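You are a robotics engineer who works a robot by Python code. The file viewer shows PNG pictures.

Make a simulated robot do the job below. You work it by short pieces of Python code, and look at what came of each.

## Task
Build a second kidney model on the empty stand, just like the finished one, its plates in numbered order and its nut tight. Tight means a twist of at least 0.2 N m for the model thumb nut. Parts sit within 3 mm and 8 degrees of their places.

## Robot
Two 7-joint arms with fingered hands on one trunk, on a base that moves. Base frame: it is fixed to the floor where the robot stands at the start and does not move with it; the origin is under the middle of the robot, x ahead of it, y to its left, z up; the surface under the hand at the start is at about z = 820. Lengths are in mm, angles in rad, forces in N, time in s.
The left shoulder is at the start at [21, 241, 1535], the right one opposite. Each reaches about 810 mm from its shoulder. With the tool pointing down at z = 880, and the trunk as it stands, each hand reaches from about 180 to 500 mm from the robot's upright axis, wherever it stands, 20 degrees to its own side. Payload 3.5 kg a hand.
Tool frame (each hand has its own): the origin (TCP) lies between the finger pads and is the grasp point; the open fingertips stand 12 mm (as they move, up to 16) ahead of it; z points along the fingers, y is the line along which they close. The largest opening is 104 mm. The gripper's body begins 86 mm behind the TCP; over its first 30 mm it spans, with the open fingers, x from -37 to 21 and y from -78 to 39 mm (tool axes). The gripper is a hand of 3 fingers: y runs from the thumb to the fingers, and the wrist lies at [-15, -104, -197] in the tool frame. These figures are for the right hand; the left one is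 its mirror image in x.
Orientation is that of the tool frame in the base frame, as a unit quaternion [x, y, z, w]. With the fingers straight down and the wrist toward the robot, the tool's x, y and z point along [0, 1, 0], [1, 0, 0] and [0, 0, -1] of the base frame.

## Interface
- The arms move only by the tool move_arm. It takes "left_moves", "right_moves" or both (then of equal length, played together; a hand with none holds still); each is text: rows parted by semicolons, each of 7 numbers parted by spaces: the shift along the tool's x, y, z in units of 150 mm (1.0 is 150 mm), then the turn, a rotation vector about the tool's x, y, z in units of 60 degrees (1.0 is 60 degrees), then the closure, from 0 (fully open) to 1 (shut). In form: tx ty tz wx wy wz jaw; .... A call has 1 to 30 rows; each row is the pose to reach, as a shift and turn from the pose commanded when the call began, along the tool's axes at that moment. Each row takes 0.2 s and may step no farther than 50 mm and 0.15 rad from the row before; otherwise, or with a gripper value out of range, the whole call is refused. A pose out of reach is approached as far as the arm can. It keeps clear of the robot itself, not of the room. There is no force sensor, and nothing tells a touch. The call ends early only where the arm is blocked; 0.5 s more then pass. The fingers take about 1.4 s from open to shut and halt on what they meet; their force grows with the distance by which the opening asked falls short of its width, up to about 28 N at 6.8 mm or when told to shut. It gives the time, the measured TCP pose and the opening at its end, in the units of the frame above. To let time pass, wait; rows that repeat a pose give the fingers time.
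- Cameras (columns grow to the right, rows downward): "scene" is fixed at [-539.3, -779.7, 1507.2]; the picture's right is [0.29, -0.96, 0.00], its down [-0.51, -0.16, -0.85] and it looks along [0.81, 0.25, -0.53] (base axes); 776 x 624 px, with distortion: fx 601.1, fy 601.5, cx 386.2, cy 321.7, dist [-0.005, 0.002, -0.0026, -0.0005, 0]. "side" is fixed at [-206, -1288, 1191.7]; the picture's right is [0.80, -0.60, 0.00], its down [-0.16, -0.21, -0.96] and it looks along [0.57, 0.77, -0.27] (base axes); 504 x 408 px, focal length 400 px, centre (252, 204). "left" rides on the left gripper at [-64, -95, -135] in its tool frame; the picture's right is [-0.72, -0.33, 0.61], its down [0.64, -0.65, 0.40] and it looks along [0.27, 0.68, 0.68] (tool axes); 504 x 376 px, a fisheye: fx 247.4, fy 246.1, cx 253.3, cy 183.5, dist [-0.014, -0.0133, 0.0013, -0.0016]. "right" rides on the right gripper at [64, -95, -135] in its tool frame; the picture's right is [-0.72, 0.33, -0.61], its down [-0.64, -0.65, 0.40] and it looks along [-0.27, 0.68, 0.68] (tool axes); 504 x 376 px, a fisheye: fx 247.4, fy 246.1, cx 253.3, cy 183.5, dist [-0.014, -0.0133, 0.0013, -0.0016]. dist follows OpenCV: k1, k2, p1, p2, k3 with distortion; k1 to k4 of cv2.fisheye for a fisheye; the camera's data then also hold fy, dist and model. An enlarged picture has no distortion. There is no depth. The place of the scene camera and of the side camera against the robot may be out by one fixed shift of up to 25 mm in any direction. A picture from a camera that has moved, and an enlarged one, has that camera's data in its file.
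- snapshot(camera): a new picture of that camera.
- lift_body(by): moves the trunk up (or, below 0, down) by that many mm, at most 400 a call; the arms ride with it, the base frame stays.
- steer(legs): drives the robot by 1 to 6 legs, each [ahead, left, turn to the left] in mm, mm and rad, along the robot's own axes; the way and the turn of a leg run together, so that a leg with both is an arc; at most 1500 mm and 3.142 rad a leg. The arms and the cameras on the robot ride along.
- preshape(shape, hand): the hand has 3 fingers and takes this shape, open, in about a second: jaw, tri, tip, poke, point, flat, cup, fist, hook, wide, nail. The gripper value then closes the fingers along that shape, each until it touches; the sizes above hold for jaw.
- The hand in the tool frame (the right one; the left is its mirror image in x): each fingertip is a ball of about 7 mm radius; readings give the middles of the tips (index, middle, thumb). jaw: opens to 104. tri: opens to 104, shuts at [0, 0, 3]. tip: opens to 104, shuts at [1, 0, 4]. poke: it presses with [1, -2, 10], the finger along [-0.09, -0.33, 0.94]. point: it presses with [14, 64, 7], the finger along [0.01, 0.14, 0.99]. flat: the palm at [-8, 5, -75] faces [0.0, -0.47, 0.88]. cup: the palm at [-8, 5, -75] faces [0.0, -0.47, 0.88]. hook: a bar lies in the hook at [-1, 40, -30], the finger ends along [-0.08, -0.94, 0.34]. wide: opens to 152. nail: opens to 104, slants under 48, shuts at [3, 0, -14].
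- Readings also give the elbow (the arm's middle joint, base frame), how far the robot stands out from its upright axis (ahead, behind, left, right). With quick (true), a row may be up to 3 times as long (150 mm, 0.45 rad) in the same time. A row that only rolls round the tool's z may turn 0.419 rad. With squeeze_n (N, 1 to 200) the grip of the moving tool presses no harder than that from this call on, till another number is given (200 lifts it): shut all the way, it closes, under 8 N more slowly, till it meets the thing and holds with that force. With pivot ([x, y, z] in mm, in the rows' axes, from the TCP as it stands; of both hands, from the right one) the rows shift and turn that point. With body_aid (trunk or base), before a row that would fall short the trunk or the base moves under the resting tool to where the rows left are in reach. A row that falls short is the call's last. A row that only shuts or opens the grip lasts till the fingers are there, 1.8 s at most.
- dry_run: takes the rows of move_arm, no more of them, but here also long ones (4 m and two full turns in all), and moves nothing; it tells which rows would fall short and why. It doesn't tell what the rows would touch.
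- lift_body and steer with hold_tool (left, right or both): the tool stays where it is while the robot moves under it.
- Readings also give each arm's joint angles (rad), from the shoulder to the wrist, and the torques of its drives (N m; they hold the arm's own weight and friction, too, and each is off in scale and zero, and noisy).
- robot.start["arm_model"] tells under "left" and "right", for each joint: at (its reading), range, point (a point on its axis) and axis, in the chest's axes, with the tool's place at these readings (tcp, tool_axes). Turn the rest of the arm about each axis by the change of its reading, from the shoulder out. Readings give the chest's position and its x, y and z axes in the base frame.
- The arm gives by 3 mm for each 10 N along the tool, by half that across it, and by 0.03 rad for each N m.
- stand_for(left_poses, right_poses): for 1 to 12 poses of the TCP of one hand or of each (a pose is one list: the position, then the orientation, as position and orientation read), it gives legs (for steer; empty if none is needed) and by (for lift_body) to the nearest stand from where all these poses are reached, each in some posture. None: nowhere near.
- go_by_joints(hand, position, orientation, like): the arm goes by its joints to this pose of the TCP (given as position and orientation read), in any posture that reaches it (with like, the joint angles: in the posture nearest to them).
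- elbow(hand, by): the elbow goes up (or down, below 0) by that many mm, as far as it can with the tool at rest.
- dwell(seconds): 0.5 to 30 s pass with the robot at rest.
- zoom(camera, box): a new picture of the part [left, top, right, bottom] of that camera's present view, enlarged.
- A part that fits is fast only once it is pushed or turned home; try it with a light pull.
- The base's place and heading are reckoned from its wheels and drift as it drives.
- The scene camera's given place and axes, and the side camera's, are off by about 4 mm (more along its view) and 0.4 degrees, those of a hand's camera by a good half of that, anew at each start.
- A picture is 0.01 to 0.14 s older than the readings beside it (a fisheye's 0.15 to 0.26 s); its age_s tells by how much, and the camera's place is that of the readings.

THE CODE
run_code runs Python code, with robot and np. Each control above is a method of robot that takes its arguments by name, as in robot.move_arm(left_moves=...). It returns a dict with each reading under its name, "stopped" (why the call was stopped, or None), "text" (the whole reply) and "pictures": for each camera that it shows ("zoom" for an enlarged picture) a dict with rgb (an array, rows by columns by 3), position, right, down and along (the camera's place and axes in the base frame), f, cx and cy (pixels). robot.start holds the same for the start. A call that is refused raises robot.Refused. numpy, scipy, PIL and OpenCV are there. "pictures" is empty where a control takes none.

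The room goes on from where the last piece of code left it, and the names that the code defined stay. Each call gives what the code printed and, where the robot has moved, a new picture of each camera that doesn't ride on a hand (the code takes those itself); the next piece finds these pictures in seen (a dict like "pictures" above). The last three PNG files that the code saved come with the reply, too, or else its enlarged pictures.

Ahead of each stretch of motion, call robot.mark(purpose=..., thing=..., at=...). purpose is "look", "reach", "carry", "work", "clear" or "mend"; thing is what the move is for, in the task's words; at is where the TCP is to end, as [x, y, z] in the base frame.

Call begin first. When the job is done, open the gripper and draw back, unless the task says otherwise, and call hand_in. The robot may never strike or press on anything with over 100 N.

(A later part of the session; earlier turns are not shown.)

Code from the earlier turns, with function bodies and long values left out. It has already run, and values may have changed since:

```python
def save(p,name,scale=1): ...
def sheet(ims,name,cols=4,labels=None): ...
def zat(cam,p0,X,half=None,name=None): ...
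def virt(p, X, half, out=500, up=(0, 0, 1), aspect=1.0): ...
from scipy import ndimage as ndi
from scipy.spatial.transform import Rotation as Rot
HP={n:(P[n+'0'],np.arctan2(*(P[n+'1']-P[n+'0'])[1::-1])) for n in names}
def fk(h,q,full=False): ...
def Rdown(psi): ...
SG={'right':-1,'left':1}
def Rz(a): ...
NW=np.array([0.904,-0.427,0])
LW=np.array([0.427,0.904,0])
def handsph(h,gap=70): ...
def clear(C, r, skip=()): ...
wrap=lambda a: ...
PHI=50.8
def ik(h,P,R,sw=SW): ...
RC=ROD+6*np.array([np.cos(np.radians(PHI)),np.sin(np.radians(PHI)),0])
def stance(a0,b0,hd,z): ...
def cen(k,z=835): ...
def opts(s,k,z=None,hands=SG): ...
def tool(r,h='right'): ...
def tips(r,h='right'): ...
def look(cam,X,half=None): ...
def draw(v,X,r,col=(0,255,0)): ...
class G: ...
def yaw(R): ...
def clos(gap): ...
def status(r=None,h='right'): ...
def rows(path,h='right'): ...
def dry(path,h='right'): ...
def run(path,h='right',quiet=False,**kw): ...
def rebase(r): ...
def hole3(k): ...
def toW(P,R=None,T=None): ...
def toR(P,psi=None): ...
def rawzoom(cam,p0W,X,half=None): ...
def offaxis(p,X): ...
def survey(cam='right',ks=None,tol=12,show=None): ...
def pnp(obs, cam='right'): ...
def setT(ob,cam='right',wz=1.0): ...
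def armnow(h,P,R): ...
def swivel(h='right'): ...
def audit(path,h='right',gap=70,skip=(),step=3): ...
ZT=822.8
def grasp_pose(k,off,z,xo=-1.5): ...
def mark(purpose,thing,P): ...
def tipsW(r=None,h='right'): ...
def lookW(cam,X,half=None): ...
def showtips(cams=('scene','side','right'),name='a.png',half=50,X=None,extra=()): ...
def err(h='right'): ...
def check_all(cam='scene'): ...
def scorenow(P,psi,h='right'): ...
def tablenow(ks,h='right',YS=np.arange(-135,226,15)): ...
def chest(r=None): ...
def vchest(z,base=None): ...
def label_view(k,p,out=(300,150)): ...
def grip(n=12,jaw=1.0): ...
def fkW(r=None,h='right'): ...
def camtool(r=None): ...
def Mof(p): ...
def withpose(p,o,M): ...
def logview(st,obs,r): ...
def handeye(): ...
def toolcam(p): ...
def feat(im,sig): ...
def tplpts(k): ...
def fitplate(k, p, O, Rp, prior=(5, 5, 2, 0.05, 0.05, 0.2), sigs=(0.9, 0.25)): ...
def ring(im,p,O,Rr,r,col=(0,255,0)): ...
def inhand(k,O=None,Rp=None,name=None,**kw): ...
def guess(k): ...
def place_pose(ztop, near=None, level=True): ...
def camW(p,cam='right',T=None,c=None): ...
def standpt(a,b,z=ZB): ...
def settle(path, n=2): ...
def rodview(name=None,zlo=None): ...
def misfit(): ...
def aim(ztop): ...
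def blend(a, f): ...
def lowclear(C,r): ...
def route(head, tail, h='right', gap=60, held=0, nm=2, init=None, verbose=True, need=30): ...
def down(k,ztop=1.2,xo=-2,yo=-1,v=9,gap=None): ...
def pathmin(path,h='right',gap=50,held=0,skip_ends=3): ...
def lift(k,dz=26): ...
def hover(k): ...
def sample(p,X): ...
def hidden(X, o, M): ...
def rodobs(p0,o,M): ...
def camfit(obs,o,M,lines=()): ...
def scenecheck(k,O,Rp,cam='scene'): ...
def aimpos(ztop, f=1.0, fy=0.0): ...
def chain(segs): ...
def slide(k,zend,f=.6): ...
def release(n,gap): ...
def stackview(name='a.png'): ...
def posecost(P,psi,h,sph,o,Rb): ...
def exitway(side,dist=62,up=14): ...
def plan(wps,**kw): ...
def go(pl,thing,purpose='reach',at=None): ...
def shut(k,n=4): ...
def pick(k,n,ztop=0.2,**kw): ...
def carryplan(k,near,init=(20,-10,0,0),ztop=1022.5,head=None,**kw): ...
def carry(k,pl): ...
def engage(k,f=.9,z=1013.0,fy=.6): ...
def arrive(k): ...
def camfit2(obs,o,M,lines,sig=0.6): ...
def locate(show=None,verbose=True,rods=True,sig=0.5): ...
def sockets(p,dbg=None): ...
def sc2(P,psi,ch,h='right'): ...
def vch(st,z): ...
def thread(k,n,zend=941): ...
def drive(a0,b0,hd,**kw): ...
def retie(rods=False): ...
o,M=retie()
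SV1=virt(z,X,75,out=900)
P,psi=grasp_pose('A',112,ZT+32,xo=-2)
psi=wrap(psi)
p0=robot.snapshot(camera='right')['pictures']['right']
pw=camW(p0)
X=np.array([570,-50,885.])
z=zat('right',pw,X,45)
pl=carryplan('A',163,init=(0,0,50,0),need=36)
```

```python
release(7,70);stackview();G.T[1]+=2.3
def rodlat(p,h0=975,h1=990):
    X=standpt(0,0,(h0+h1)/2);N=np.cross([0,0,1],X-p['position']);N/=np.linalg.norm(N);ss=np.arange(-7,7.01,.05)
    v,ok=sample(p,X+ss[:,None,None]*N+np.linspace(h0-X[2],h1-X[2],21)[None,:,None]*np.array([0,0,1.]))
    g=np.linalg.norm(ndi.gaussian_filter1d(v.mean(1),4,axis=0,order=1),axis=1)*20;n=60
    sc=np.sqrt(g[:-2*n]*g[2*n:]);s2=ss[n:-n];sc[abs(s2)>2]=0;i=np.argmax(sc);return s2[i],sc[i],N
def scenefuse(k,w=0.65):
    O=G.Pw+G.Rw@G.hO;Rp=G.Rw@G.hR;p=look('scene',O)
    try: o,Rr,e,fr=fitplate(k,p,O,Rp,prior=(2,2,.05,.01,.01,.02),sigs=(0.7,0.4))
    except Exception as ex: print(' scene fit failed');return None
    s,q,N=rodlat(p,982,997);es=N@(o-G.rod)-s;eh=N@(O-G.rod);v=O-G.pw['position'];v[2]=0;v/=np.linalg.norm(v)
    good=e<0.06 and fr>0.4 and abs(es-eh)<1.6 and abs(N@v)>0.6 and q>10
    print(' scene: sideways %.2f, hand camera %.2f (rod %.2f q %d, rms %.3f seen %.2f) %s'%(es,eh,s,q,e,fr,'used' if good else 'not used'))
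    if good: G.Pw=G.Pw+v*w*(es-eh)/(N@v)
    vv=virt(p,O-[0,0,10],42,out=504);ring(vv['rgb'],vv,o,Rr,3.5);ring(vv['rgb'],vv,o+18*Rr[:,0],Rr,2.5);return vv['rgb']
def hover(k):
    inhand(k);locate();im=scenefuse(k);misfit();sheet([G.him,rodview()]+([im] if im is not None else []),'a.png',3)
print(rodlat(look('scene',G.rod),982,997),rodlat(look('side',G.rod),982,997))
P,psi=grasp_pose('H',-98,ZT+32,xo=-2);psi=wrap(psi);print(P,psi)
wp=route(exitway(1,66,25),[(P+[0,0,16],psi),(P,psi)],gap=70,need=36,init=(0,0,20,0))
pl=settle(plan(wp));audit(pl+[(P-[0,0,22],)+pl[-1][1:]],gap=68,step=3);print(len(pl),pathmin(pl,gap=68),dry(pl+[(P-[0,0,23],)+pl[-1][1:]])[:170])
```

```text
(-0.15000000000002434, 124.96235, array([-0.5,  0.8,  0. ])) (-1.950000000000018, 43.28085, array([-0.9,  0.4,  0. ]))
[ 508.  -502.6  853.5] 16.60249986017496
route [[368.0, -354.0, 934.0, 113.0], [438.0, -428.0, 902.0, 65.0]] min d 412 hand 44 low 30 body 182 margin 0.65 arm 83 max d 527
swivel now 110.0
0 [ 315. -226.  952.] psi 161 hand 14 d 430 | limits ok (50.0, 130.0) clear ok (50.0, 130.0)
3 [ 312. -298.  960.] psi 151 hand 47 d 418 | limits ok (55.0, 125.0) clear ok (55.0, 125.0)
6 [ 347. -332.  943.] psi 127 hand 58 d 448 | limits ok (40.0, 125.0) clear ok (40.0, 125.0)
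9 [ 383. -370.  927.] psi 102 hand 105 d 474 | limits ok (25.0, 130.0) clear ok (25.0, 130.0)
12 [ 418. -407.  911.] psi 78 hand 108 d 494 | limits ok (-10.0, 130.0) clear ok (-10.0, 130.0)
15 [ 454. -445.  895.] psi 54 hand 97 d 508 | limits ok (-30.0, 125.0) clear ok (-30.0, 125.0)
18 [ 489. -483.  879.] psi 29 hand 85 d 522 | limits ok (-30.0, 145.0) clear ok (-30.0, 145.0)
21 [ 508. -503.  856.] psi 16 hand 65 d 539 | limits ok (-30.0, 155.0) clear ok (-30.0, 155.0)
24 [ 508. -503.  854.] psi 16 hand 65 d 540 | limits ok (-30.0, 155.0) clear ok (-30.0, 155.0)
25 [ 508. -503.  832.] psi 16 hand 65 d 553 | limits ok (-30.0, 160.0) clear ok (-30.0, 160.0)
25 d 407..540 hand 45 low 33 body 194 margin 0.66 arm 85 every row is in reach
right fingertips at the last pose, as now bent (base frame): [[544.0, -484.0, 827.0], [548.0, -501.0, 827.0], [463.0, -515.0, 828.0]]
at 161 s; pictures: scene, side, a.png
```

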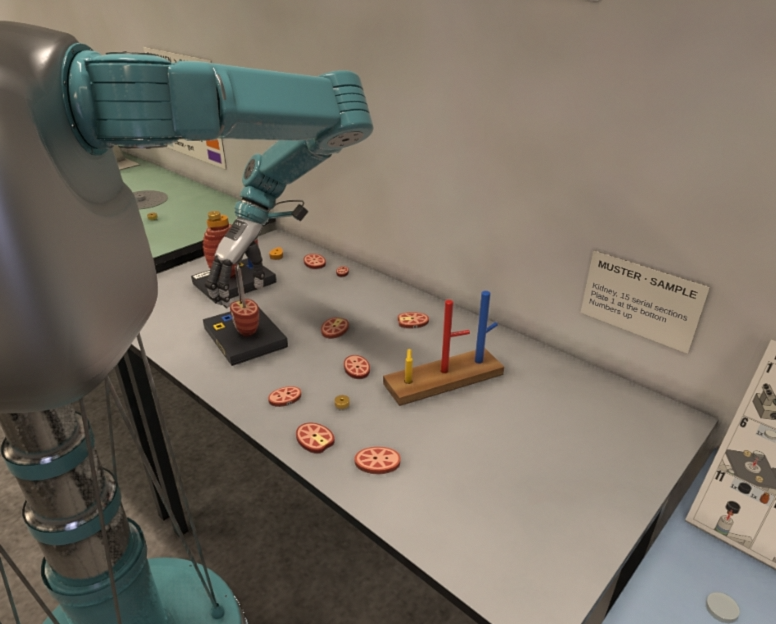

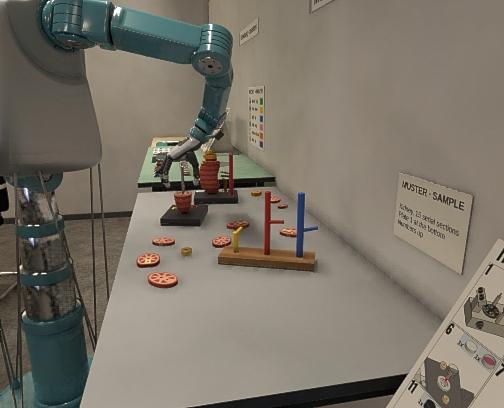

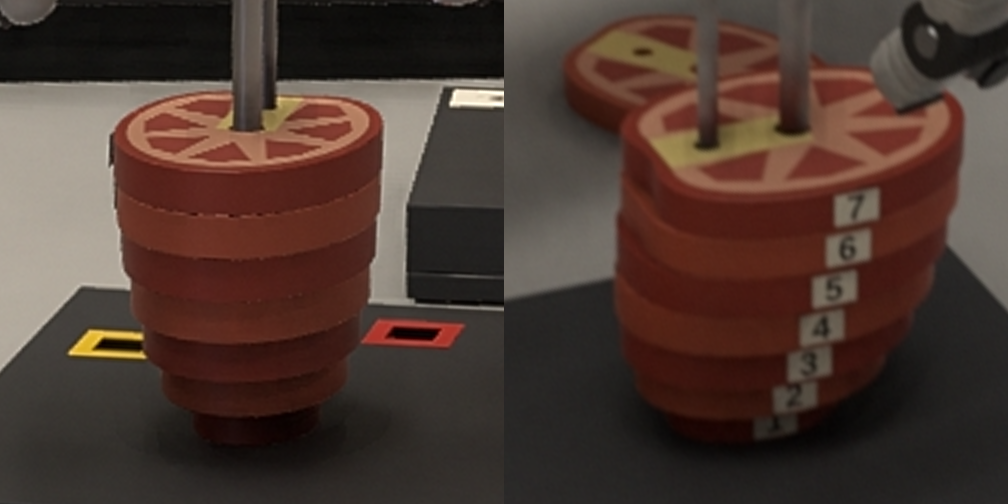

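```python
def trial(path1,wps2):
    c=(G.cmd['right'],G.psi['right']);G.cmd['right']=path1[-1][:2];G.psi['right']=path1[-1][3]
    p2=plan(wps2);G.cmd['right'],G.psi['right']=c
    a=[path1[i] for i in np.linspace(0,len(path1)-1,13).round().astype(int)]+[p2[i] for i in np.linspace(0,len(p2)-1,17).round().astype(int)]
    return dry(a)[:200],p2
RCr=toR(np.r_[RC[:2],1024])
for mid in [[([470,-400,950],0),([410,-280,1030],-25)],[([450,-400,930],-15),([400,-270,1020],-40)]]:
    t,p2=trial(pl,[(P-[0,0,22],psi),(P+[0,0,5],psi)]+mid+[(RCr+[0,0,14],-47),(RCr,-47),(RCr-[0,0,84],-47)]);print(t,pathmin(p2[:-4],gap=52,held=33))
```

```text
every row is in reach
right fingertips at the last pose, as now bent (base frame): [[357.0, -236.0, 935.0], [344.0, -246.0, 935.0], [294.0, -177.0, 936.0]] d 277..549 hand 106 low 70 body 224 margin 1.17 arm 138
every row is in reach
right fingertips at the last pose, as now bent (base frame): [[357.0, -236.0, 935.0], [344.0, -246.0, 935.0], [294.0, -177.0, 936.0]] d 284..548 hand 85 low 53 body 196 margin 0.91 arm 127
at 161 s; pictures: scene, side
```

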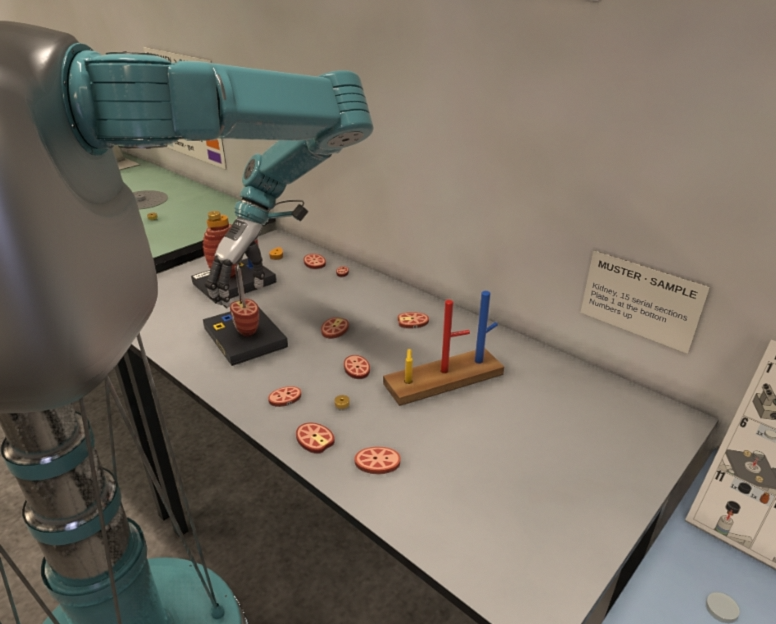

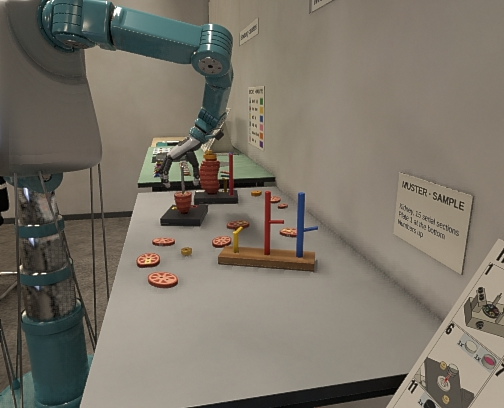

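```python
go(pl,'plate 8',at=P-[0,0,22]);arrive('H');pick('H',8)
pl=carryplan('H',-47,init=(30,0,30,0),need=36);audit(pl,gap=52,step=3)
```

```text
t 165.7 stop None P [ 505.6 -502.3  855.2] yaw 16.51 tilt [-0.23, -0.12] gap 70.3 tips [[6.0, 41.9, 4.0], [-11.1, 41.7, 3.3], [-0.4, -45.2, 2.6]] 
   q [0.686, 1.192, -1.433, 1.004, 2.478, -0.216, -0.956] elb [209.9, -523.1, 1245.8] chest [-45.6, -70.4, 1354.1] base [-58.9, -74.8, 0.31]
swivel 119.99999999999999
in hand H O [-3.58, 1.83, 24.23] dir -7.84 tilt [-0.06, -0.16] rms 0.018 seen 0.93
 off expected [-0.4  1.7  1.1]
 gap 58.2 still closing
 gap 49.0 [[6.4, 29.4, 3.7], [-10.3, 30.0, 3.8], [-0.2, -35.1, 3.2]]
in hand H O [-3.55, -2.39, 1.97] dir -7.54 tilt [-0.19, 0.0] rms 0.019 seen 0.73
in hand H O [-3.64, -2.1, 1.45] dir -7.51 tilt [0.31, 0.08] rms 0.019 seen 0.73
 gap 48.7 [[6.1, 28.0, 3.9], [-10.1, 29.7, 3.3], [-0.2, -35.1, 3.2]]
route [[464.0, -396.0, 963.0, -6.0], [417.0, -285.0, 1048.0, -29.0]] min d 273 hand 26 low 23 body 128 margin 0.21 arm 89 max d 517
16 d 271..524 hand 27 low 92 body 138 margin 0.27 arm 176 every row is in reach
right fingertips at the last pose, as now bent (base frame): [[349.0, -228.0, 1019.0], [338.0, -241.0, 1020.0], [301.0, -187.0, 1020.0]]
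swivel now 115.0
0 [ 507. -494.  865.] psi 14 hand 75 d 524 | limits ok (-30.0, 150.0) clear ok (-30.0, 150.0)
3 [ 475. -423.  938.] psi 0 hand 131 d 416 | limits ok (-30.0, 125.0) clear ok (-30.0, 125.0)
6 [ 442. -339. 1017.] psi -17 hand 129 d 324 | limits ok (-30.0, 110.0) clear ok (-30.0, 110.0)
9 [ 381. -248. 1047.] psi -37 hand 41 d 283 | limits ok (-20.0, 125.0) clear ok (-20.0, 125.0)
12 [ 326. -214. 1025.] psi -45 hand 23 d 275 | limits ok (-20.0, 115.0) clear ok (-20.0, 115.0)
15 [ 326. -214. 1023.] psi -45 hand 22 d 276 | limits ok (-20.0, 115.0) clear ok (-20.0, 115.0)
at 170 s; pictures: scene, side, a.png
```

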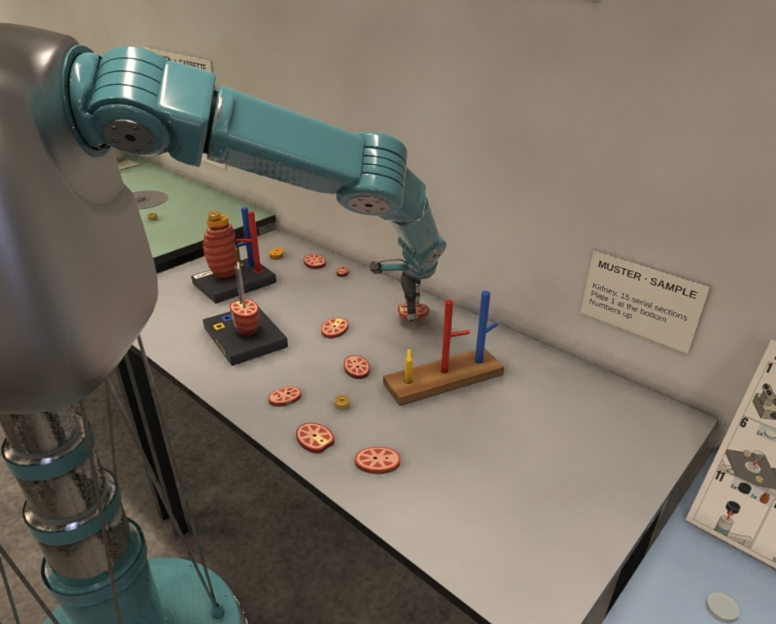

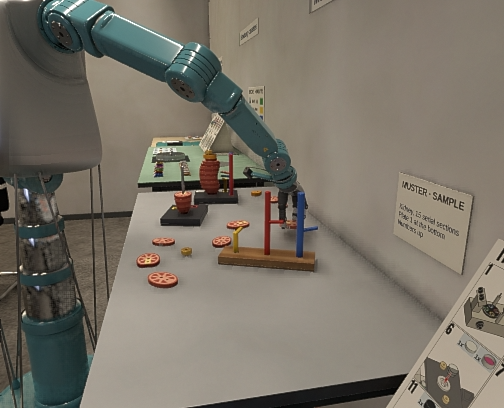

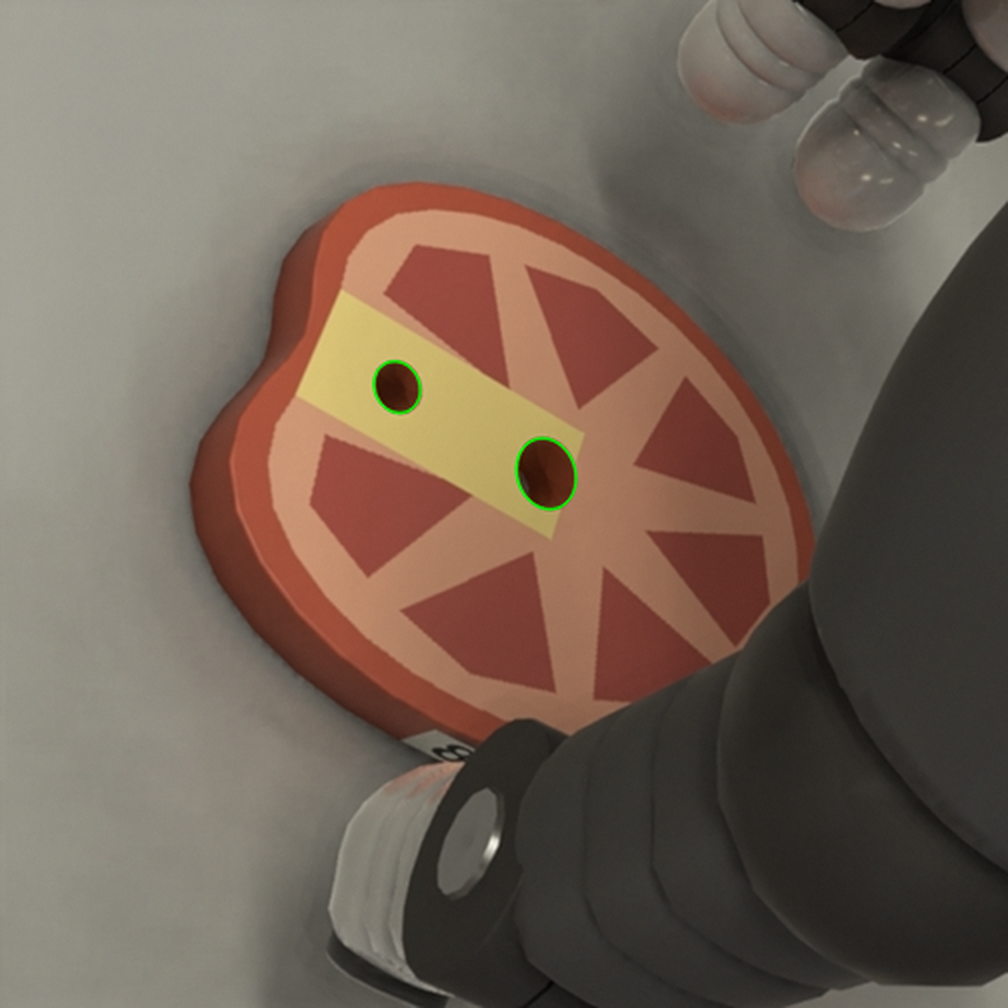

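```python
carry('H',pl);thread('H',8)
```

```text
t 174.4 stop None P [ 324.9 -211.6 1024.5] yaw -45.95 tilt [0.32, 0.13] gap 48.8 tips [[6.1, 28.0, 3.9], [-10.1, 29.7, 3.3], [-0.2, -35.1, 3.2]] 
   q [1.337, 0.785, -1.841, 2.349, 0.84, -1.984, 2.716] elb [315.0, -411.4, 1284.5] chest [-45.6, -70.3, 1354.1] base [-58.9, -74.8, 0.31]
swivel 95.0
in hand H O [-3.0, -2.28, 1.83] dir -7.57 tilt [0.24, 0.3] rms 0.018 seen 0.73
 cam off [-0.14, -0.35, 0.72] [0.02, -0.06, 0.09] rms 0.081 sd [0.07, 0.09] ['C', 'D', 'G', 'J', 'K', 'L', 'blue', 'red', 'yel'] rod pts 12 stand [322.85, -218.02] 50.87
 scene: sideways 0.83, hand camera 0.36 (rod 0.20 q 127, rms 0.025 seen 1.00) used
 big hole off [1.12, 0.34] top z 1022.8 yaw off 0.16 tilt [-0.03, -0.22]
in hand H O [-2.79, -2.29, 1.92] dir -7.12 tilt [0.55, 0.02] rms 0.018 seen 0.73
 cam off [-0.99, 0.31, 0.87] [0.09, -0.06, 0.25] rms 0.028 sd [0.08, 0.1] ['C', 'D', 'G', 'J', 'K', 'L', 'blue', 'red', 'yel'] rod pts 8 stand [322.45, -218.18] 50.84
 scene: sideways 0.76, hand camera 0.75 (rod 0.15 q 48, rms 0.025 seen 1.00) used
 big hole off [0.83, 0.53] top z 1012.9 yaw off -0.18 tilt [0.26, -0.03]
 shift in grip 0.08 mm, 0.42 deg
engaged True
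in hand H O [-2.76, -2.38, 1.89] dir -7.09 tilt [0.28, -0.04] rms 0.050 seen 0.63
at 178 s; pictures: scene, side, a.png
```

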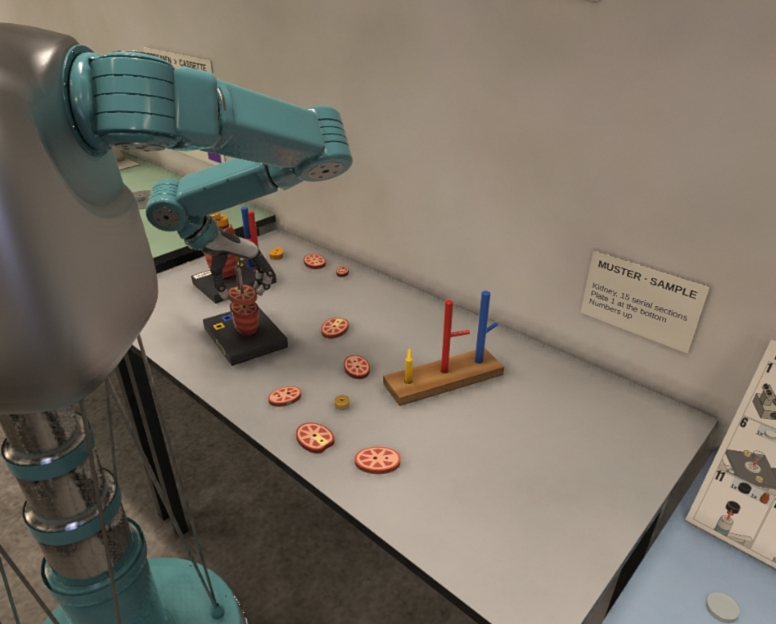

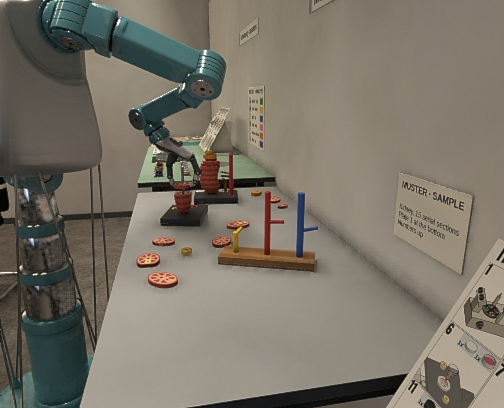

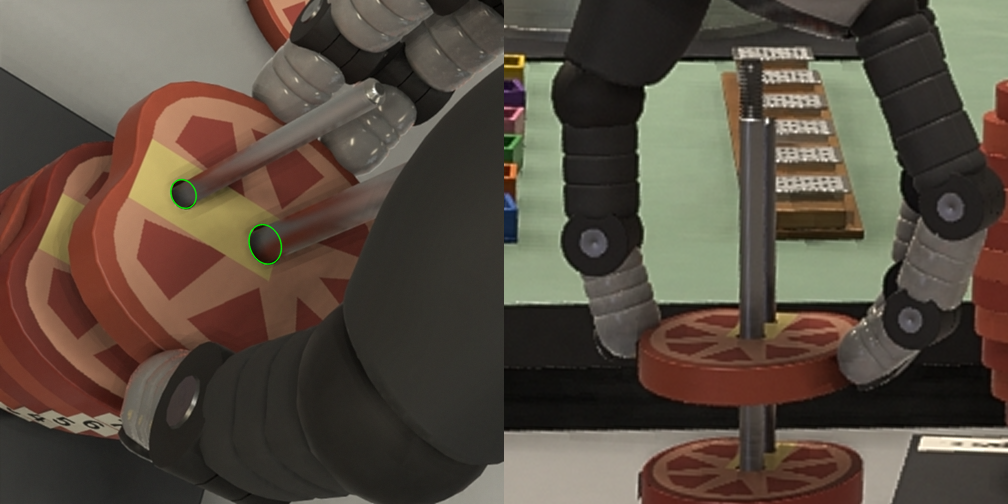

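```python
release(8,70);stackview()
k3=['K','G','C','L','I','J','D','cap'];OF3=[-115,-105,-90,-75,-65,65,75,90,105,115]
c,r=handsph('right',60);HC3={(k,o):clear(cen(k)+c@Rdown(np.degrees(HP[k][1])+o).T,r) for k in k3 for o in OF3}
for k in k3: print(k,[(o,round(HC3[k,o])) for o in OF3])
R3={}
for a0 in (10,25,40):
 for b0 in range(25,201,25):
  for hd in (0,8,16,24,32):
    st=stance(a0,b0,hd,0)
    for z in (1290,1320,1352):
        ch=vch(st,z);plc={o:min(sc2(np.r_[RC[:2],zz],PHI+o,ch) for zz in (1030,960)) for o in OF3}
        R3[a0,b0,hd,z]={k:max((min(HC3[k,o]+8,sc2(cen(k),np.degrees(HP[k][1])+o,ch),plc[o])-0.12*abs(abs(o)-90),o) for o in OF3 if HC3[k,o]>0 and plc[o]>-2 or o==90) for k in k3}
for s in sorted(R3,key=lambda s:-min(R3[s][k][0] for k in k3))[:10]: print(s,' '.join('%s:%d(%d)'%((k,)+R3[s][k]) for k in k3))
```

```text
K [(-115, 106), (-105, 106), (-90, 101), (-75, 85), (-65, 80), (65, 142), (75, 142), (90, 141), (105, 140), (115, 141)]
G [(-115, 95), (-105, 82), (-90, 65), (-75, 54), (-65, 50), (65, 138), (75, 127), (90, 120), (105, 123), (115, 122)]
C [(-115, -34), (-105, -41), (-90, -48), (-75, -49), (-65, -49), (65, 30), (75, 27), (90, 22), (105, 22), (115, 14)]
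L [(-115, 94), (-105, 96), (-90, 78), (-75, 69), (-65, 70), (65, 126), (75, 127), (90, 124), (105, 125), (115, 128)]
I [(-115, 53), (-105, 56), (-90, 64), (-75, 72), (-65, 77), (65, 41), (75, 34), (90, 20), (105, 27), (115, 42)]
J [(-115, 143), (-105, 142), (-90, 143), (-75, 140), (-65, 135), (65, 74), (75, 71), (90, 72), (105, 68), (115, 58)]
D [(-115, -9), (-105, -22), (-90, -38), (-75, -50), (-65, -55), (65, -6), (75, 13), (90, 23), (105, 17), (115, 14)]
cap [(-115, 37), (-105, 34), (-90, 18), (-75, 5), (-65, 0), (65, 49), (75, 64), (90, 47), (105, 27), (115, 13)]
(10, 100, 16, 1290) K:23(90) G:23(90) C:16(115) L:20(75) I:23(90) J:17(105) D:23(90) cap:16(115)
(40, 125, 8, 1290) K:21(90) G:21(90) C:16(115) L:17(75) I:21(90) J:18(105) D:21(90) cap:18(105)
(25, 125, 8, 1290) K:26(90) G:26(90) C:19(115) L:22(75) I:26(90) J:22(105) D:26(90) cap:16(115)
(40, 100, 8, 1290) K:21(90) G:21(90) C:18(115) L:21(90) I:21(90) J:17(105) D:21(90) cap:16(115)
(25, 100, 16, 1320) K:22(90) G:22(90) C:18(115) L:16(65) I:22(90) J:22(90) D:22(90) cap:17(115)
(25, 75, 16, 1290) K:16(105) G:17(90) C:15(115) L:17(90) I:17(90) J:16(105) D:17(90) cap:15(115)
(40, 150, 0, 1290) K:31(90) G:31(90) C:19(115) L:24(65) I:28(75) J:24(105) D:23(105) cap:14(115)
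(40, 150, 8, 1290) K:21(90) G:21(90) C:16(65) L:14(65) I:21(90) J:20(90) D:21(90) cap:15(115)
(10, 75, 24, 1320) K:18(105) G:18(105) C:14(115) L:14(65) I:17(90) J:18(105) D:18(105) cap:14(115)
(25, 125, 16, 1290) K:16(75) G:16(75) C:14(65) L:14(65) I:16(75) J:14(90) D:16(75) cap:14(90)
at 179 s; pictures: scene, side, a.png
```

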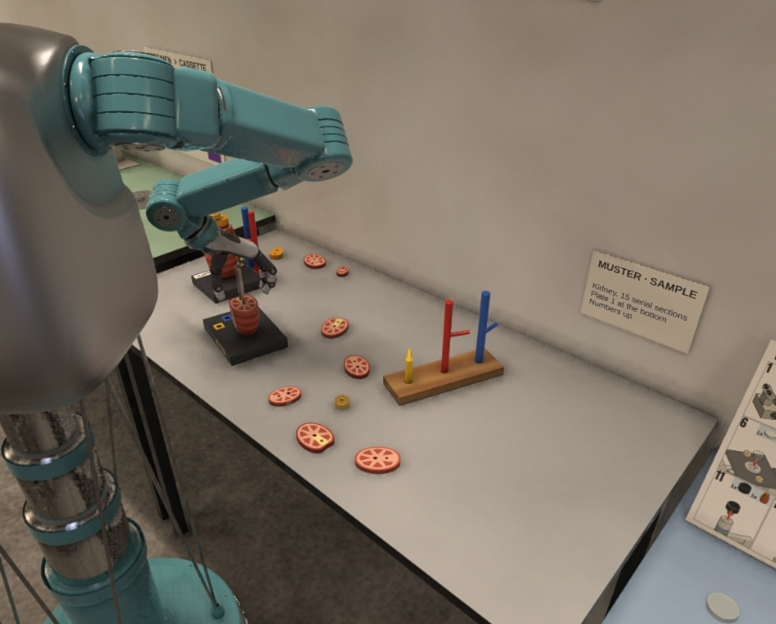

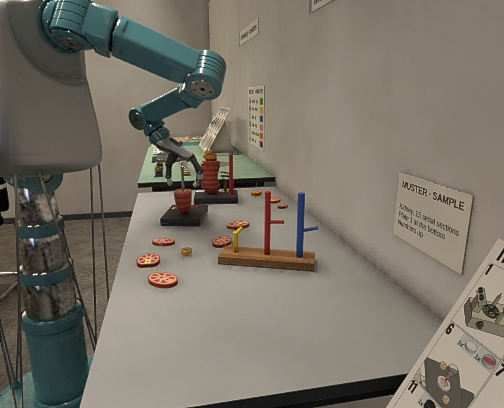

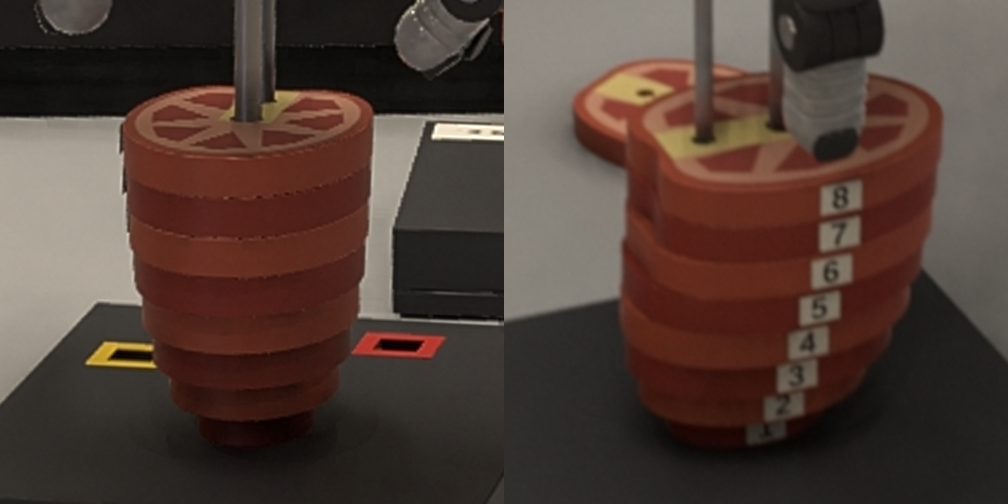

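```python
P,psi=grasp_pose('K',105,ZT+32,xo=-2);psi=wrap(psi);print(P,psi)
wp=route(exitway(-1,60,6),[(P+[0,0,16],psi),(P,psi)],gap=70,need=30,init=(30,-30,-10,30))
pl=settle(plan(wp));audit(pl+[(P-[0,0,22],)+pl[-1][1:]],gap=68,step=2);print(len(pl),pathmin(pl,gap=68),dry(pl+[(P-[0,0,23],)+pl[-1][1:]])[:170])
for mid in [[([190,-420,910],40),([270,-350,990],100),([310,-270,1038],140)],[([210,-410,890],15),([310,-350,970],70),([330,-270,1038],130)]]:
    t,p2=trial(pl,[(P-[0,0,22],psi),(P+[0,0,5],psi)]+mid+[(RCr+[0,0,14],156),(RCr,156),(RCr-[0,0,84],156)]);print(t,pathmin(p2[:-4],gap=52,held=33))
```

```text
[ 108.  -455.8  853.5] -10.582462797566876
route [[271.0, -351.0, 894.0, -31.0], [216.0, -439.0, 882.0, -10.0]] min d 278 hand 50 low 28 body 24 margin 0.12 arm 121 max d 327
swivel now 95.0
0 [ 316. -225.  944.] psi -45 hand 10 d 311 | limits ok (-25.0, 110.0) clear ok (-25.0, 110.0)
2 [ 282. -276.  936.] psi -43 hand 55 d 277 | limits ok (-25.0, 110.0) clear ok (-25.0, 110.0)
4 [ 272. -348.  895.] psi -31 hand 75 d 290 | limits ok (-10.0, 130.0) clear ok (-10.0, 130.0)
6 [ 244. -412.  886.] psi -15 hand 108 d 304 | limits ok (15.0, 155.0) clear ok (15.0, 155.0)
8 [ 175. -450.  876.] psi -10 hand 93 d 319 | limits ok (45.0, 90.0) clear ok (45.0, 90.0)
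10 [ 108. -456.  867.] psi -10 hand 137 d 331 | limits ok (-25.0, 90.0) clear ok (-25.0, 90.0)
12 [ 108. -456.  854.] psi -10 hand 137 d 344 | limits ok (-25.0, 95.0) clear ok (-25.0, 95.0)
14 [ 108. -456.  854.] psi -10 hand 137 d 344 | limits ok (-25.0, 95.0) clear ok (-25.0, 95.0)
15 [ 108. -456.  832.] psi -10 hand 137 d 363 | limits ok (-25.0, 100.0) clear ok (-25.0, 100.0)
15 d 277..344 hand 60 low 29 body 25 margin 0.14 arm 121 every row is in reach
right fingertips at the last pose, as now bent (base frame): [[147.0, -455.0, 827.0], [144.0, -472.0, 828.0], [63.0, -445.0, 828.0]]
right hand would fall short: row 24, 25, 26, 27, 28, 29, 30 (row 24: joint 2, 7 at its end (1 is at the shoulder); short by 11.0 mm and 0.07 rad; another posture of the arm reaches the last pose; with d 321..390 hand 78 low 41 body 61 margin 0.18 arm 182
right hand would fall short: row 29, 30 (row 29: joint 1, 2 at its end (1 is at the shoulder); short by 14.0 mm and 0.0 rad; another posture of the arm reaches the last pose; with body_aid the robot l d 315..398 hand 41 low 34 body 46 margin 0.20 arm 187
at 179 s; pictures: scene, side
```

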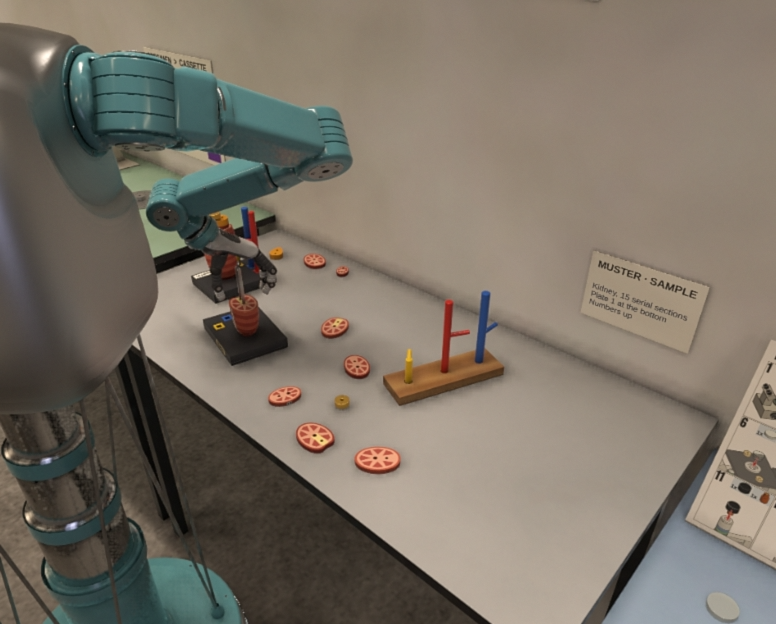

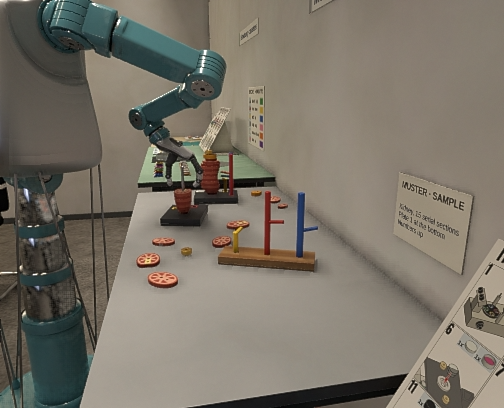

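```python
def qfor(P,psi,sw,h='right'):
    o,Rb=chest();s=ik(h,Rb.T@(P-o),Rb.T@Rdown(psi),np.radians([sw]));return s[0][0],s[1][0]@Rb.T+o,s[3][0]
def simj(q0,q1,h='right',gap=70):
    o,Rb=chest();c,r=handsph(h,gap)
    for f in np.linspace(0,1,9):
        T,Rt,pts,_=fk(h,q0+(q1-q0)*f,True);T=o+Rb@T;Rt=Rb@Rt;C=toW(T)+c@Rt.T;E=o+Rb@pts[3];W=o+Rb@pts[5]
        Cc=(np.r_[C,[E],[W]]-o)@Rb;body=(np.hypot(Cc[:,0],Cc[:,1])-np.r_[r,70,48]-185).min()
        print(' %.2f'%f,T.round(),'yaw %d tilt %d'%(yaw(Rt),np.degrees(np.arccos(-Rt[2,2]))),'hand %d low %d body %d'%(clear(C,r),lowclear(C,r),body),'elbow',E.round())
ex=exitway(-1,60,6)+[([268,-325,925],-35)]
q0,E0,m0=qfor(np.array(ex[-1][0]),ex[-1][1],100)
for sw in (30,50):
    q1,E1,m1=qfor(P+[0,0,55],psi,sw);print(sw,q0.round(2).tolist(),q1.round(2).tolist(),m1);simj(q0,q1)
```

```text
30 [0.61, 1.21, -1.65, 2.4, 0.07, -1.69, 2.38] [-0.22, -0.58, 1.66, 2.27, 0.89, -1.41, -1.12] -0.18032355199523048
 0.00 [ 268. -325.  925.] yaw -35 tilt 0 hand 80 low 82 body 73 elbow [ 196. -531. 1239.]
 0.12 [ 309. -204.  958.] yaw -17 tilt 7 hand 8 low 96 body 68 elbow [ 207. -490. 1188.]
 0.25 [ 344. -122. 1019.] yaw -3 tilt 15 hand 76 low 155 body 88 elbow [ 201. -446. 1142.]
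 0.38 [ 382.  -97. 1081.] yaw 5 tilt 22 hand 89 low 223 body 125 elbow [ 179. -403. 1104.]
 0.50 [ 420. -132. 1115.] yaw 8 tilt 28 hand 117 low 254 body 93 elbow [ 143. -360. 1074.]
 0.62 [ 434. -212. 1102.] yaw 4 tilt 30 hand 100 low 237 body 33 elbow [  97. -318. 1056.]
 0.75 [ 399. -312. 1041.] yaw -1 tilt 28 hand 92 low 177 body -31 elbow [  43. -274. 1051.]
 0.88 [ 290. -402.  961.] yaw -6 tilt 17 hand 152 low 112 body -94 elbow [ -14. -228. 1064.]
 1.00 [ 108. -456.  909.] yaw -10 tilt 0 hand 141 low 65 body -147 elbow [ -65. -180. 1096.]
50 [0.61, 1.21, -1.65, 2.4, 0.07, -1.69, 2.38] [-0.58, -0.55, 1.29, 2.27, 0.96, -1.15, -0.91] -0.15023649925308818
 0.00 [ 268. -325.  925.] yaw -35 tilt 0 hand 80 low 82 body 73 elbow [ 196. -531. 1239.]
 0.12 [ 275. -206.  936.] yaw -17 tilt 10 hand -11 low 71 body 56 elbow [ 199. -493. 1184.]
 0.25 [ 282. -116.  973.] yaw 0 tilt 19 hand 47 low 104 body 62 elbow [ 181. -453. 1134.]
 0.38 [ 304.  -71. 1019.] yaw 11 tilt 27 hand 108 low 152 body 82 elbow [ 144. -414. 1093.]
 0.50 [ 339.  -79. 1048.] yaw 14 tilt 33 hand 97 low 187 body 81 elbow [  94. -375. 1065.]
 0.62 [ 365. -139. 1040.] yaw 11 tilt 35 hand 60 low 180 body 23 elbow [  34. -337. 1054.]
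 0.75 [ 351. -238.  996.] yaw 3 tilt 31 hand 15 low 134 body -29 elbow [ -29. -298. 1060.]
 0.88 [ 268. -354.  937.] yaw -4 tilt 19 hand 122 low 90 body -69 elbow [ -90. -256. 1085.]
 1.00 [ 108. -456.  909.] yaw -10 tilt 0 hand 141 low 65 body -92 elbow [-139. -211. 1129.]
at 179 s; pictures: none, as the robot has not moved
```

```python
pl=plan(exitway(-1,60,8)+[([292,-335,965],-12),([300,-395,985],18)]);audit(pl,gap=70,step=2)
go(pl,'plate 9',at=[108,-456,833])
def drive(a0,b0,hd,hold=None):
    x,y,th=G.r['robot x, y, heading'];b=toW([x,y,0]);thw=th+G.T[3];tg=a0*NW+b0*LW;dth=np.radians(hd)-thw
    k=1 if abs(dth)<1e-4 else (dth/2)/np.sin(dth/2);leg=(Rz(-thw-dth/2)@np.r_[(tg-b)[:2],0])*k
    old={h:G.cmd[h] for h in SG};kw={'hold_tool':hold} if hold else {}
    r=robot.steer(legs=[[float(leg[0]),float(leg[1]),float(dth)]],**kw);G.r=r
    x2,y2,th2=r['robot x, y, heading'];U=Rz(th2-th)
    for h in SG:
        if h==hold: continue
        G.cmd[h]=(U@(old[h][0]-[x,y,0])+[x2,y2,0],U@old[h][1]);G.psi[h]+=np.degrees(th2-th)
    status(r);print(leg,'cmd err',err(),fkW()[0]-G.cmd['right'][0],'swivel',swivel())
drive(25,125,8,hold='right');status(h='left')
```

```text
swivel now 95.0
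0 [ 317. -224.  945.] psi -45 hand 11 d 311 | limits ok (-25.0, 110.0) clear ok (-25.0, 110.0)
2 [ 283. -275.  951.] psi -43 hand 58 d 266 | limits ok (-25.0, 110.0) clear ok (-25.0, 110.0)
4 [ 288. -308.  958.] psi -28 hand 84 d 244 | limits ok None clear ok None
6 [ 292. -333.  965.] psi -12 hand 102 d 239 | limits ok None clear ok None
8 [ 296. -365.  974.] psi 2 hand 125 d 250 | limits ok (-5.0, 140.0) clear ok (-5.0, 140.0)
10 [ 299. -390.  983.] psi 15 hand 140 d 271 | limits ok (-25.0, 170.0) clear ok (-25.0, 170.0)
11 [ 300. -395.  985.] psi 18 hand 143 d 276 | limits ok (-25.0, 170.0) clear ok (-25.0, 170.0)
t 182.1 stop None P [ 298.8 -392.9  985.3] yaw 17.66 tilt [-0.04, -0.25] gap 69.3 tips [[6.0, 40.9, 3.9], [-10.5, 41.0, 2.9], [0.0, -43.2, 2.5]] 
   q [1.087, 1.874, -1.972, 2.363, 0.038, -0.517, 1.421] elb [75.8, -593.5, 1377.5] chest [-46.7, -71.9, 1356.4] base [-58.9, -74.8, 0.31]
swivel 119.99999999999999
t 187.1 stop None P [ 297.2 -392.2  985.6] yaw 17.41 tilt [0.18, -0.14] gap 69.3 tips [[6.0, 40.9, 3.9], [-10.5, 41.0, 2.9], [0.0, -43.2, 2.5]] 
   q [1.121, 2.164, -2.089, 2.021, -0.129, 0.171, 1.293] elb [42.7, -414.4, 1411.0] chest [83.9, 104.2, 1355.8] base [70.5, 103.6, 0.147]
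[167.1 142.    0. ] cmd err (array([-2.8,  2.8,  0.6]), array([-0.1, -0.2, -0.6])) [-2.4  3.1  1. ] swivel 95.0
t 187.1 stop None P [ 329.1  472.3 1102.2] yaw -42.35 tilt [0.21, 0.09] gap 103.7 tips [[-5.8, 57.8, 2.5], [10.4, 59.3, 3.5], [-0.5, -59.7, 1.8]] 
   q [0.524, 1.801, -0.829, 2.299, 1.819, -0.583, -0.501] elb [18.2, 640.4, 1408.3] chest [83.9, 104.2, 1355.8] base [70.5, 103.6, 0.147]
at 187 s; pictures: scene, side
```

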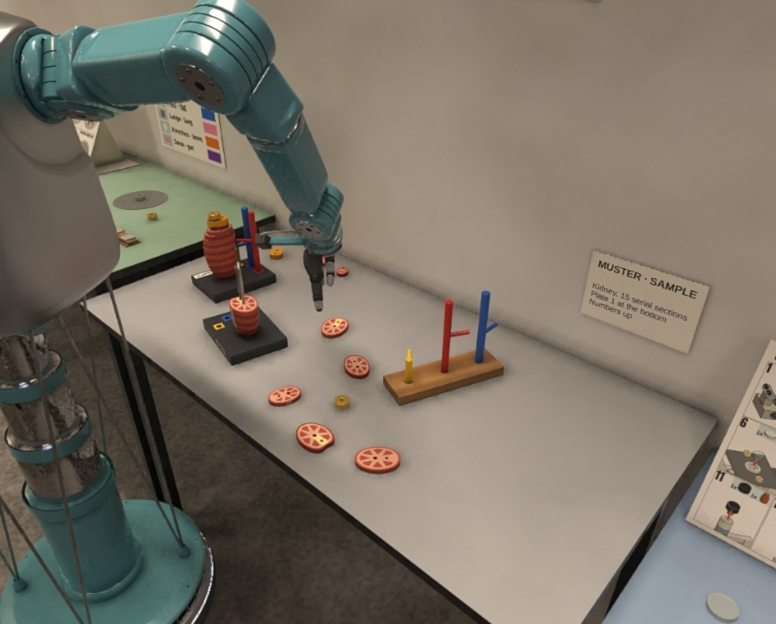

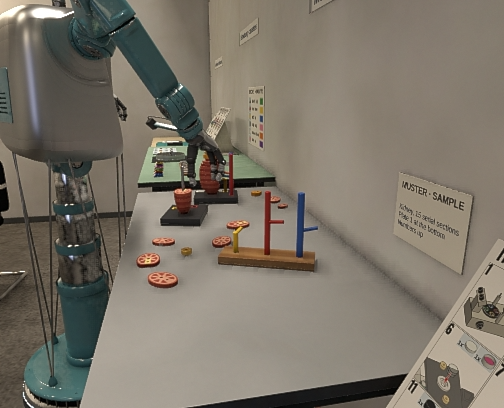

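```python
Pf,Rf=fkW();Pm,Rm=tool(G.r);G.cmd['right']=((Pm+Pf)/2,Rdown(yaw(Rm)));G.psi['right']=yaw(Rm)
retie();retie();tablenow(['K','G','L','I','J'])
P,psi=grasp_pose('K',92,ZT+32,xo=-2);psi=wrap(psi);print(P,psi)
q0=np.array(G.r['right_joint angles'])
for sw in (30,50,70):
    q1,E1,m1=qfor(P+[0,0,60],psi,sw);print(sw,q1.round(2).tolist(),m1);simj(q0,q1)
```

```text
retie [ 1.4 -1.9 -0.5] [0.1 0.2 0.2] ['C', 'D', 'G', 'J', 'cap'] T [ 0.8 -4.9  1.3] -0.5282055577758509
retie [-0.1  0.  -0.4] [0.1 0.2 0.2] ['C', 'D', 'G', 'J', 'cap'] T [ 0.7 -4.8  1.3] -0.4515528955198906
      -135-120-105 -90 -75 -60 -45 -30 -15   0  15  30  45  60  75  90 105 120 135 150 165 180 195 210 225
rod     17   9   0   .   .   .   .   .   .   .   .   .   2  10  18  25  31  35  37  38  37  34  30  24  17
K       45  39  34  30  29  31  35  40  43  47  55  48  44  39  37  33  20  10  16  26  39  45  37  39  45
G       26  34  44  45  26  20  30  38  35  51  77  87  74  54  37  23  12   6   4   7  12  16  23  25  26
L       64  58  53  53  55  57  63  42  19   .   .   .   .   .   .   .   .   .   .   .  20  42  63  65  64
I       39  49  50  47  50  57  58  59  62  68  65  55  47  31  19  11   7   8  10  13  18  24  21  31  39
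J       30  43  39  32  27  24  24  26  27  33  39  45  51  47  42  41  40  40  39  35  30  31  33  32  30
[ 106.2 -452.7  853.5] -23.91341629575254
30 [-0.39, -0.11, 1.77, 1.8, 1.03, -1.47, -1.1] 0.29413940504016123
 0.00 [ 298. -392.  986.] yaw 17 tilt 0 hand 142 low 143 body 263 elbow [  43. -412. 1412.]
 0.12 [ 481. -363. 1039.] yaw 36 tilt 22 hand 148 low 191 body 282 elbow [ 133. -431. 1395.]
 0.25 [ 614. -272. 1108.] yaw 48 tilt 39 hand 88 low 253 body 289 elbow [ 205. -426. 1349.]
 0.38 [ 683. -209. 1181.] yaw 49 tilt 49 hand 53 low 320 body 280 elbow [ 248. -405. 1285.]
 0.50 [ 704. -230. 1220.] yaw 38 tilt 49 hand 21 low 354 body 252 elbow [ 255. -372. 1213.]
 0.62 [ 674. -320. 1187.] yaw 19 tilt 41 hand 2 low 322 body 204 elbow [ 227. -331. 1145.]
 0.75 [ 566. -423. 1085.] yaw 1 tilt 27 hand 49 low 225 body 139 elbow [ 168. -281. 1093.]
 0.88 [ 368. -479.  968.] yaw -12 tilt 12 hand 102 low 117 body 67 elbow [  90. -219. 1069.]
 1.00 [ 106. -453.  914.] yaw -23 tilt 0 hand 142 low 70 body 1 elbow [   9. -146. 1082.]
50 [-0.65, -0.12, 1.5, 1.8, 1.2, -1.22, -0.97] 0.2771034700383038
 0.00 [ 298. -392.  986.] yaw 17 tilt 0 hand 142 low 143 body 263 elbow [  43. -412. 1412.]
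 0.12 [ 457. -357. 1018.] yaw 35 tilt 17 hand 140 low 172 body 282 elbow [ 134. -431. 1395.]
 0.25 [ 573. -259. 1051.] yaw 46 tilt 29 hand 122 low 198 body 289 elbow [ 205. -426. 1345.]
 0.38 [ 638. -179. 1088.] yaw 48 tilt 36 hand 105 low 227 body 277 elbow [ 240. -405. 1274.]
 0.50 [ 663. -171. 1108.] yaw 38 tilt 37 hand 81 low 244 body 245 elbow [ 235. -372. 1198.]
 0.62 [ 644. -236. 1080.] yaw 21 tilt 31 hand 63 low 217 body 193 elbow [ 192. -330. 1133.]
 0.75 [ 552. -338. 1004.] yaw 4 tilt 22 hand 97 low 146 body 131 elbow [ 119. -281. 1093.]
 0.88 [ 365. -425.  926.] yaw -10 tilt 11 hand 124 low 76 body 71 elbow [  31. -221. 1087.]
 1.00 [ 106. -453.  914.] yaw -23 tilt 0 hand 142 low 70 body 28 elbow [ -52. -150. 1121.]
70 [-0.91, -0.07, 1.25, 1.8, 1.37, -0.95, -0.88] 0.23742807596872895
 0.00 [ 298. -392.  986.] yaw 17 tilt 0 hand 142 low 143 body 263 elbow [  43. -412. 1412.]
 0.12 [ 431. -354. 1002.] yaw 34 tilt 12 hand 137 low 156 body 282 elbow [ 134. -431. 1397.]
 0.25 [ 527. -255. 1006.] yaw 45 tilt 20 hand 88 low 155 body 270 elbow [ 201. -427. 1346.]
 0.38 [ 578. -164. 1013.] yaw 46 tilt 25 hand 36 low 151 body 245 elbow [ 229. -408. 1272.]
 0.50 [ 598. -132. 1016.] yaw 38 tilt 27 hand 40 low 142 body 236 elbow [ 213. -377. 1196.]
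 0.62 [ 583. -174.  991.] yaw 22 tilt 25 hand 53 low 125 body 194 elbow [ 158. -339. 1136.]
 0.75 [ 506. -269.  937.] yaw 5 tilt 19 hand 33 low 81 body 141 elbow [  74. -293. 1108.]
 0.88 [ 343. -377.  891.] yaw -9 tilt 12 hand 103 low 42 body 98 elbow [ -19. -238. 1120.]
 1.00 [ 106. -453.  914.] yaw -23 tilt 0 hand 142 low 70 body 70 elbow [ -99. -172. 1172.]
at 187 s; pictures: 850_zoom.png, 851_zoom.png, 852_zoom.png
```

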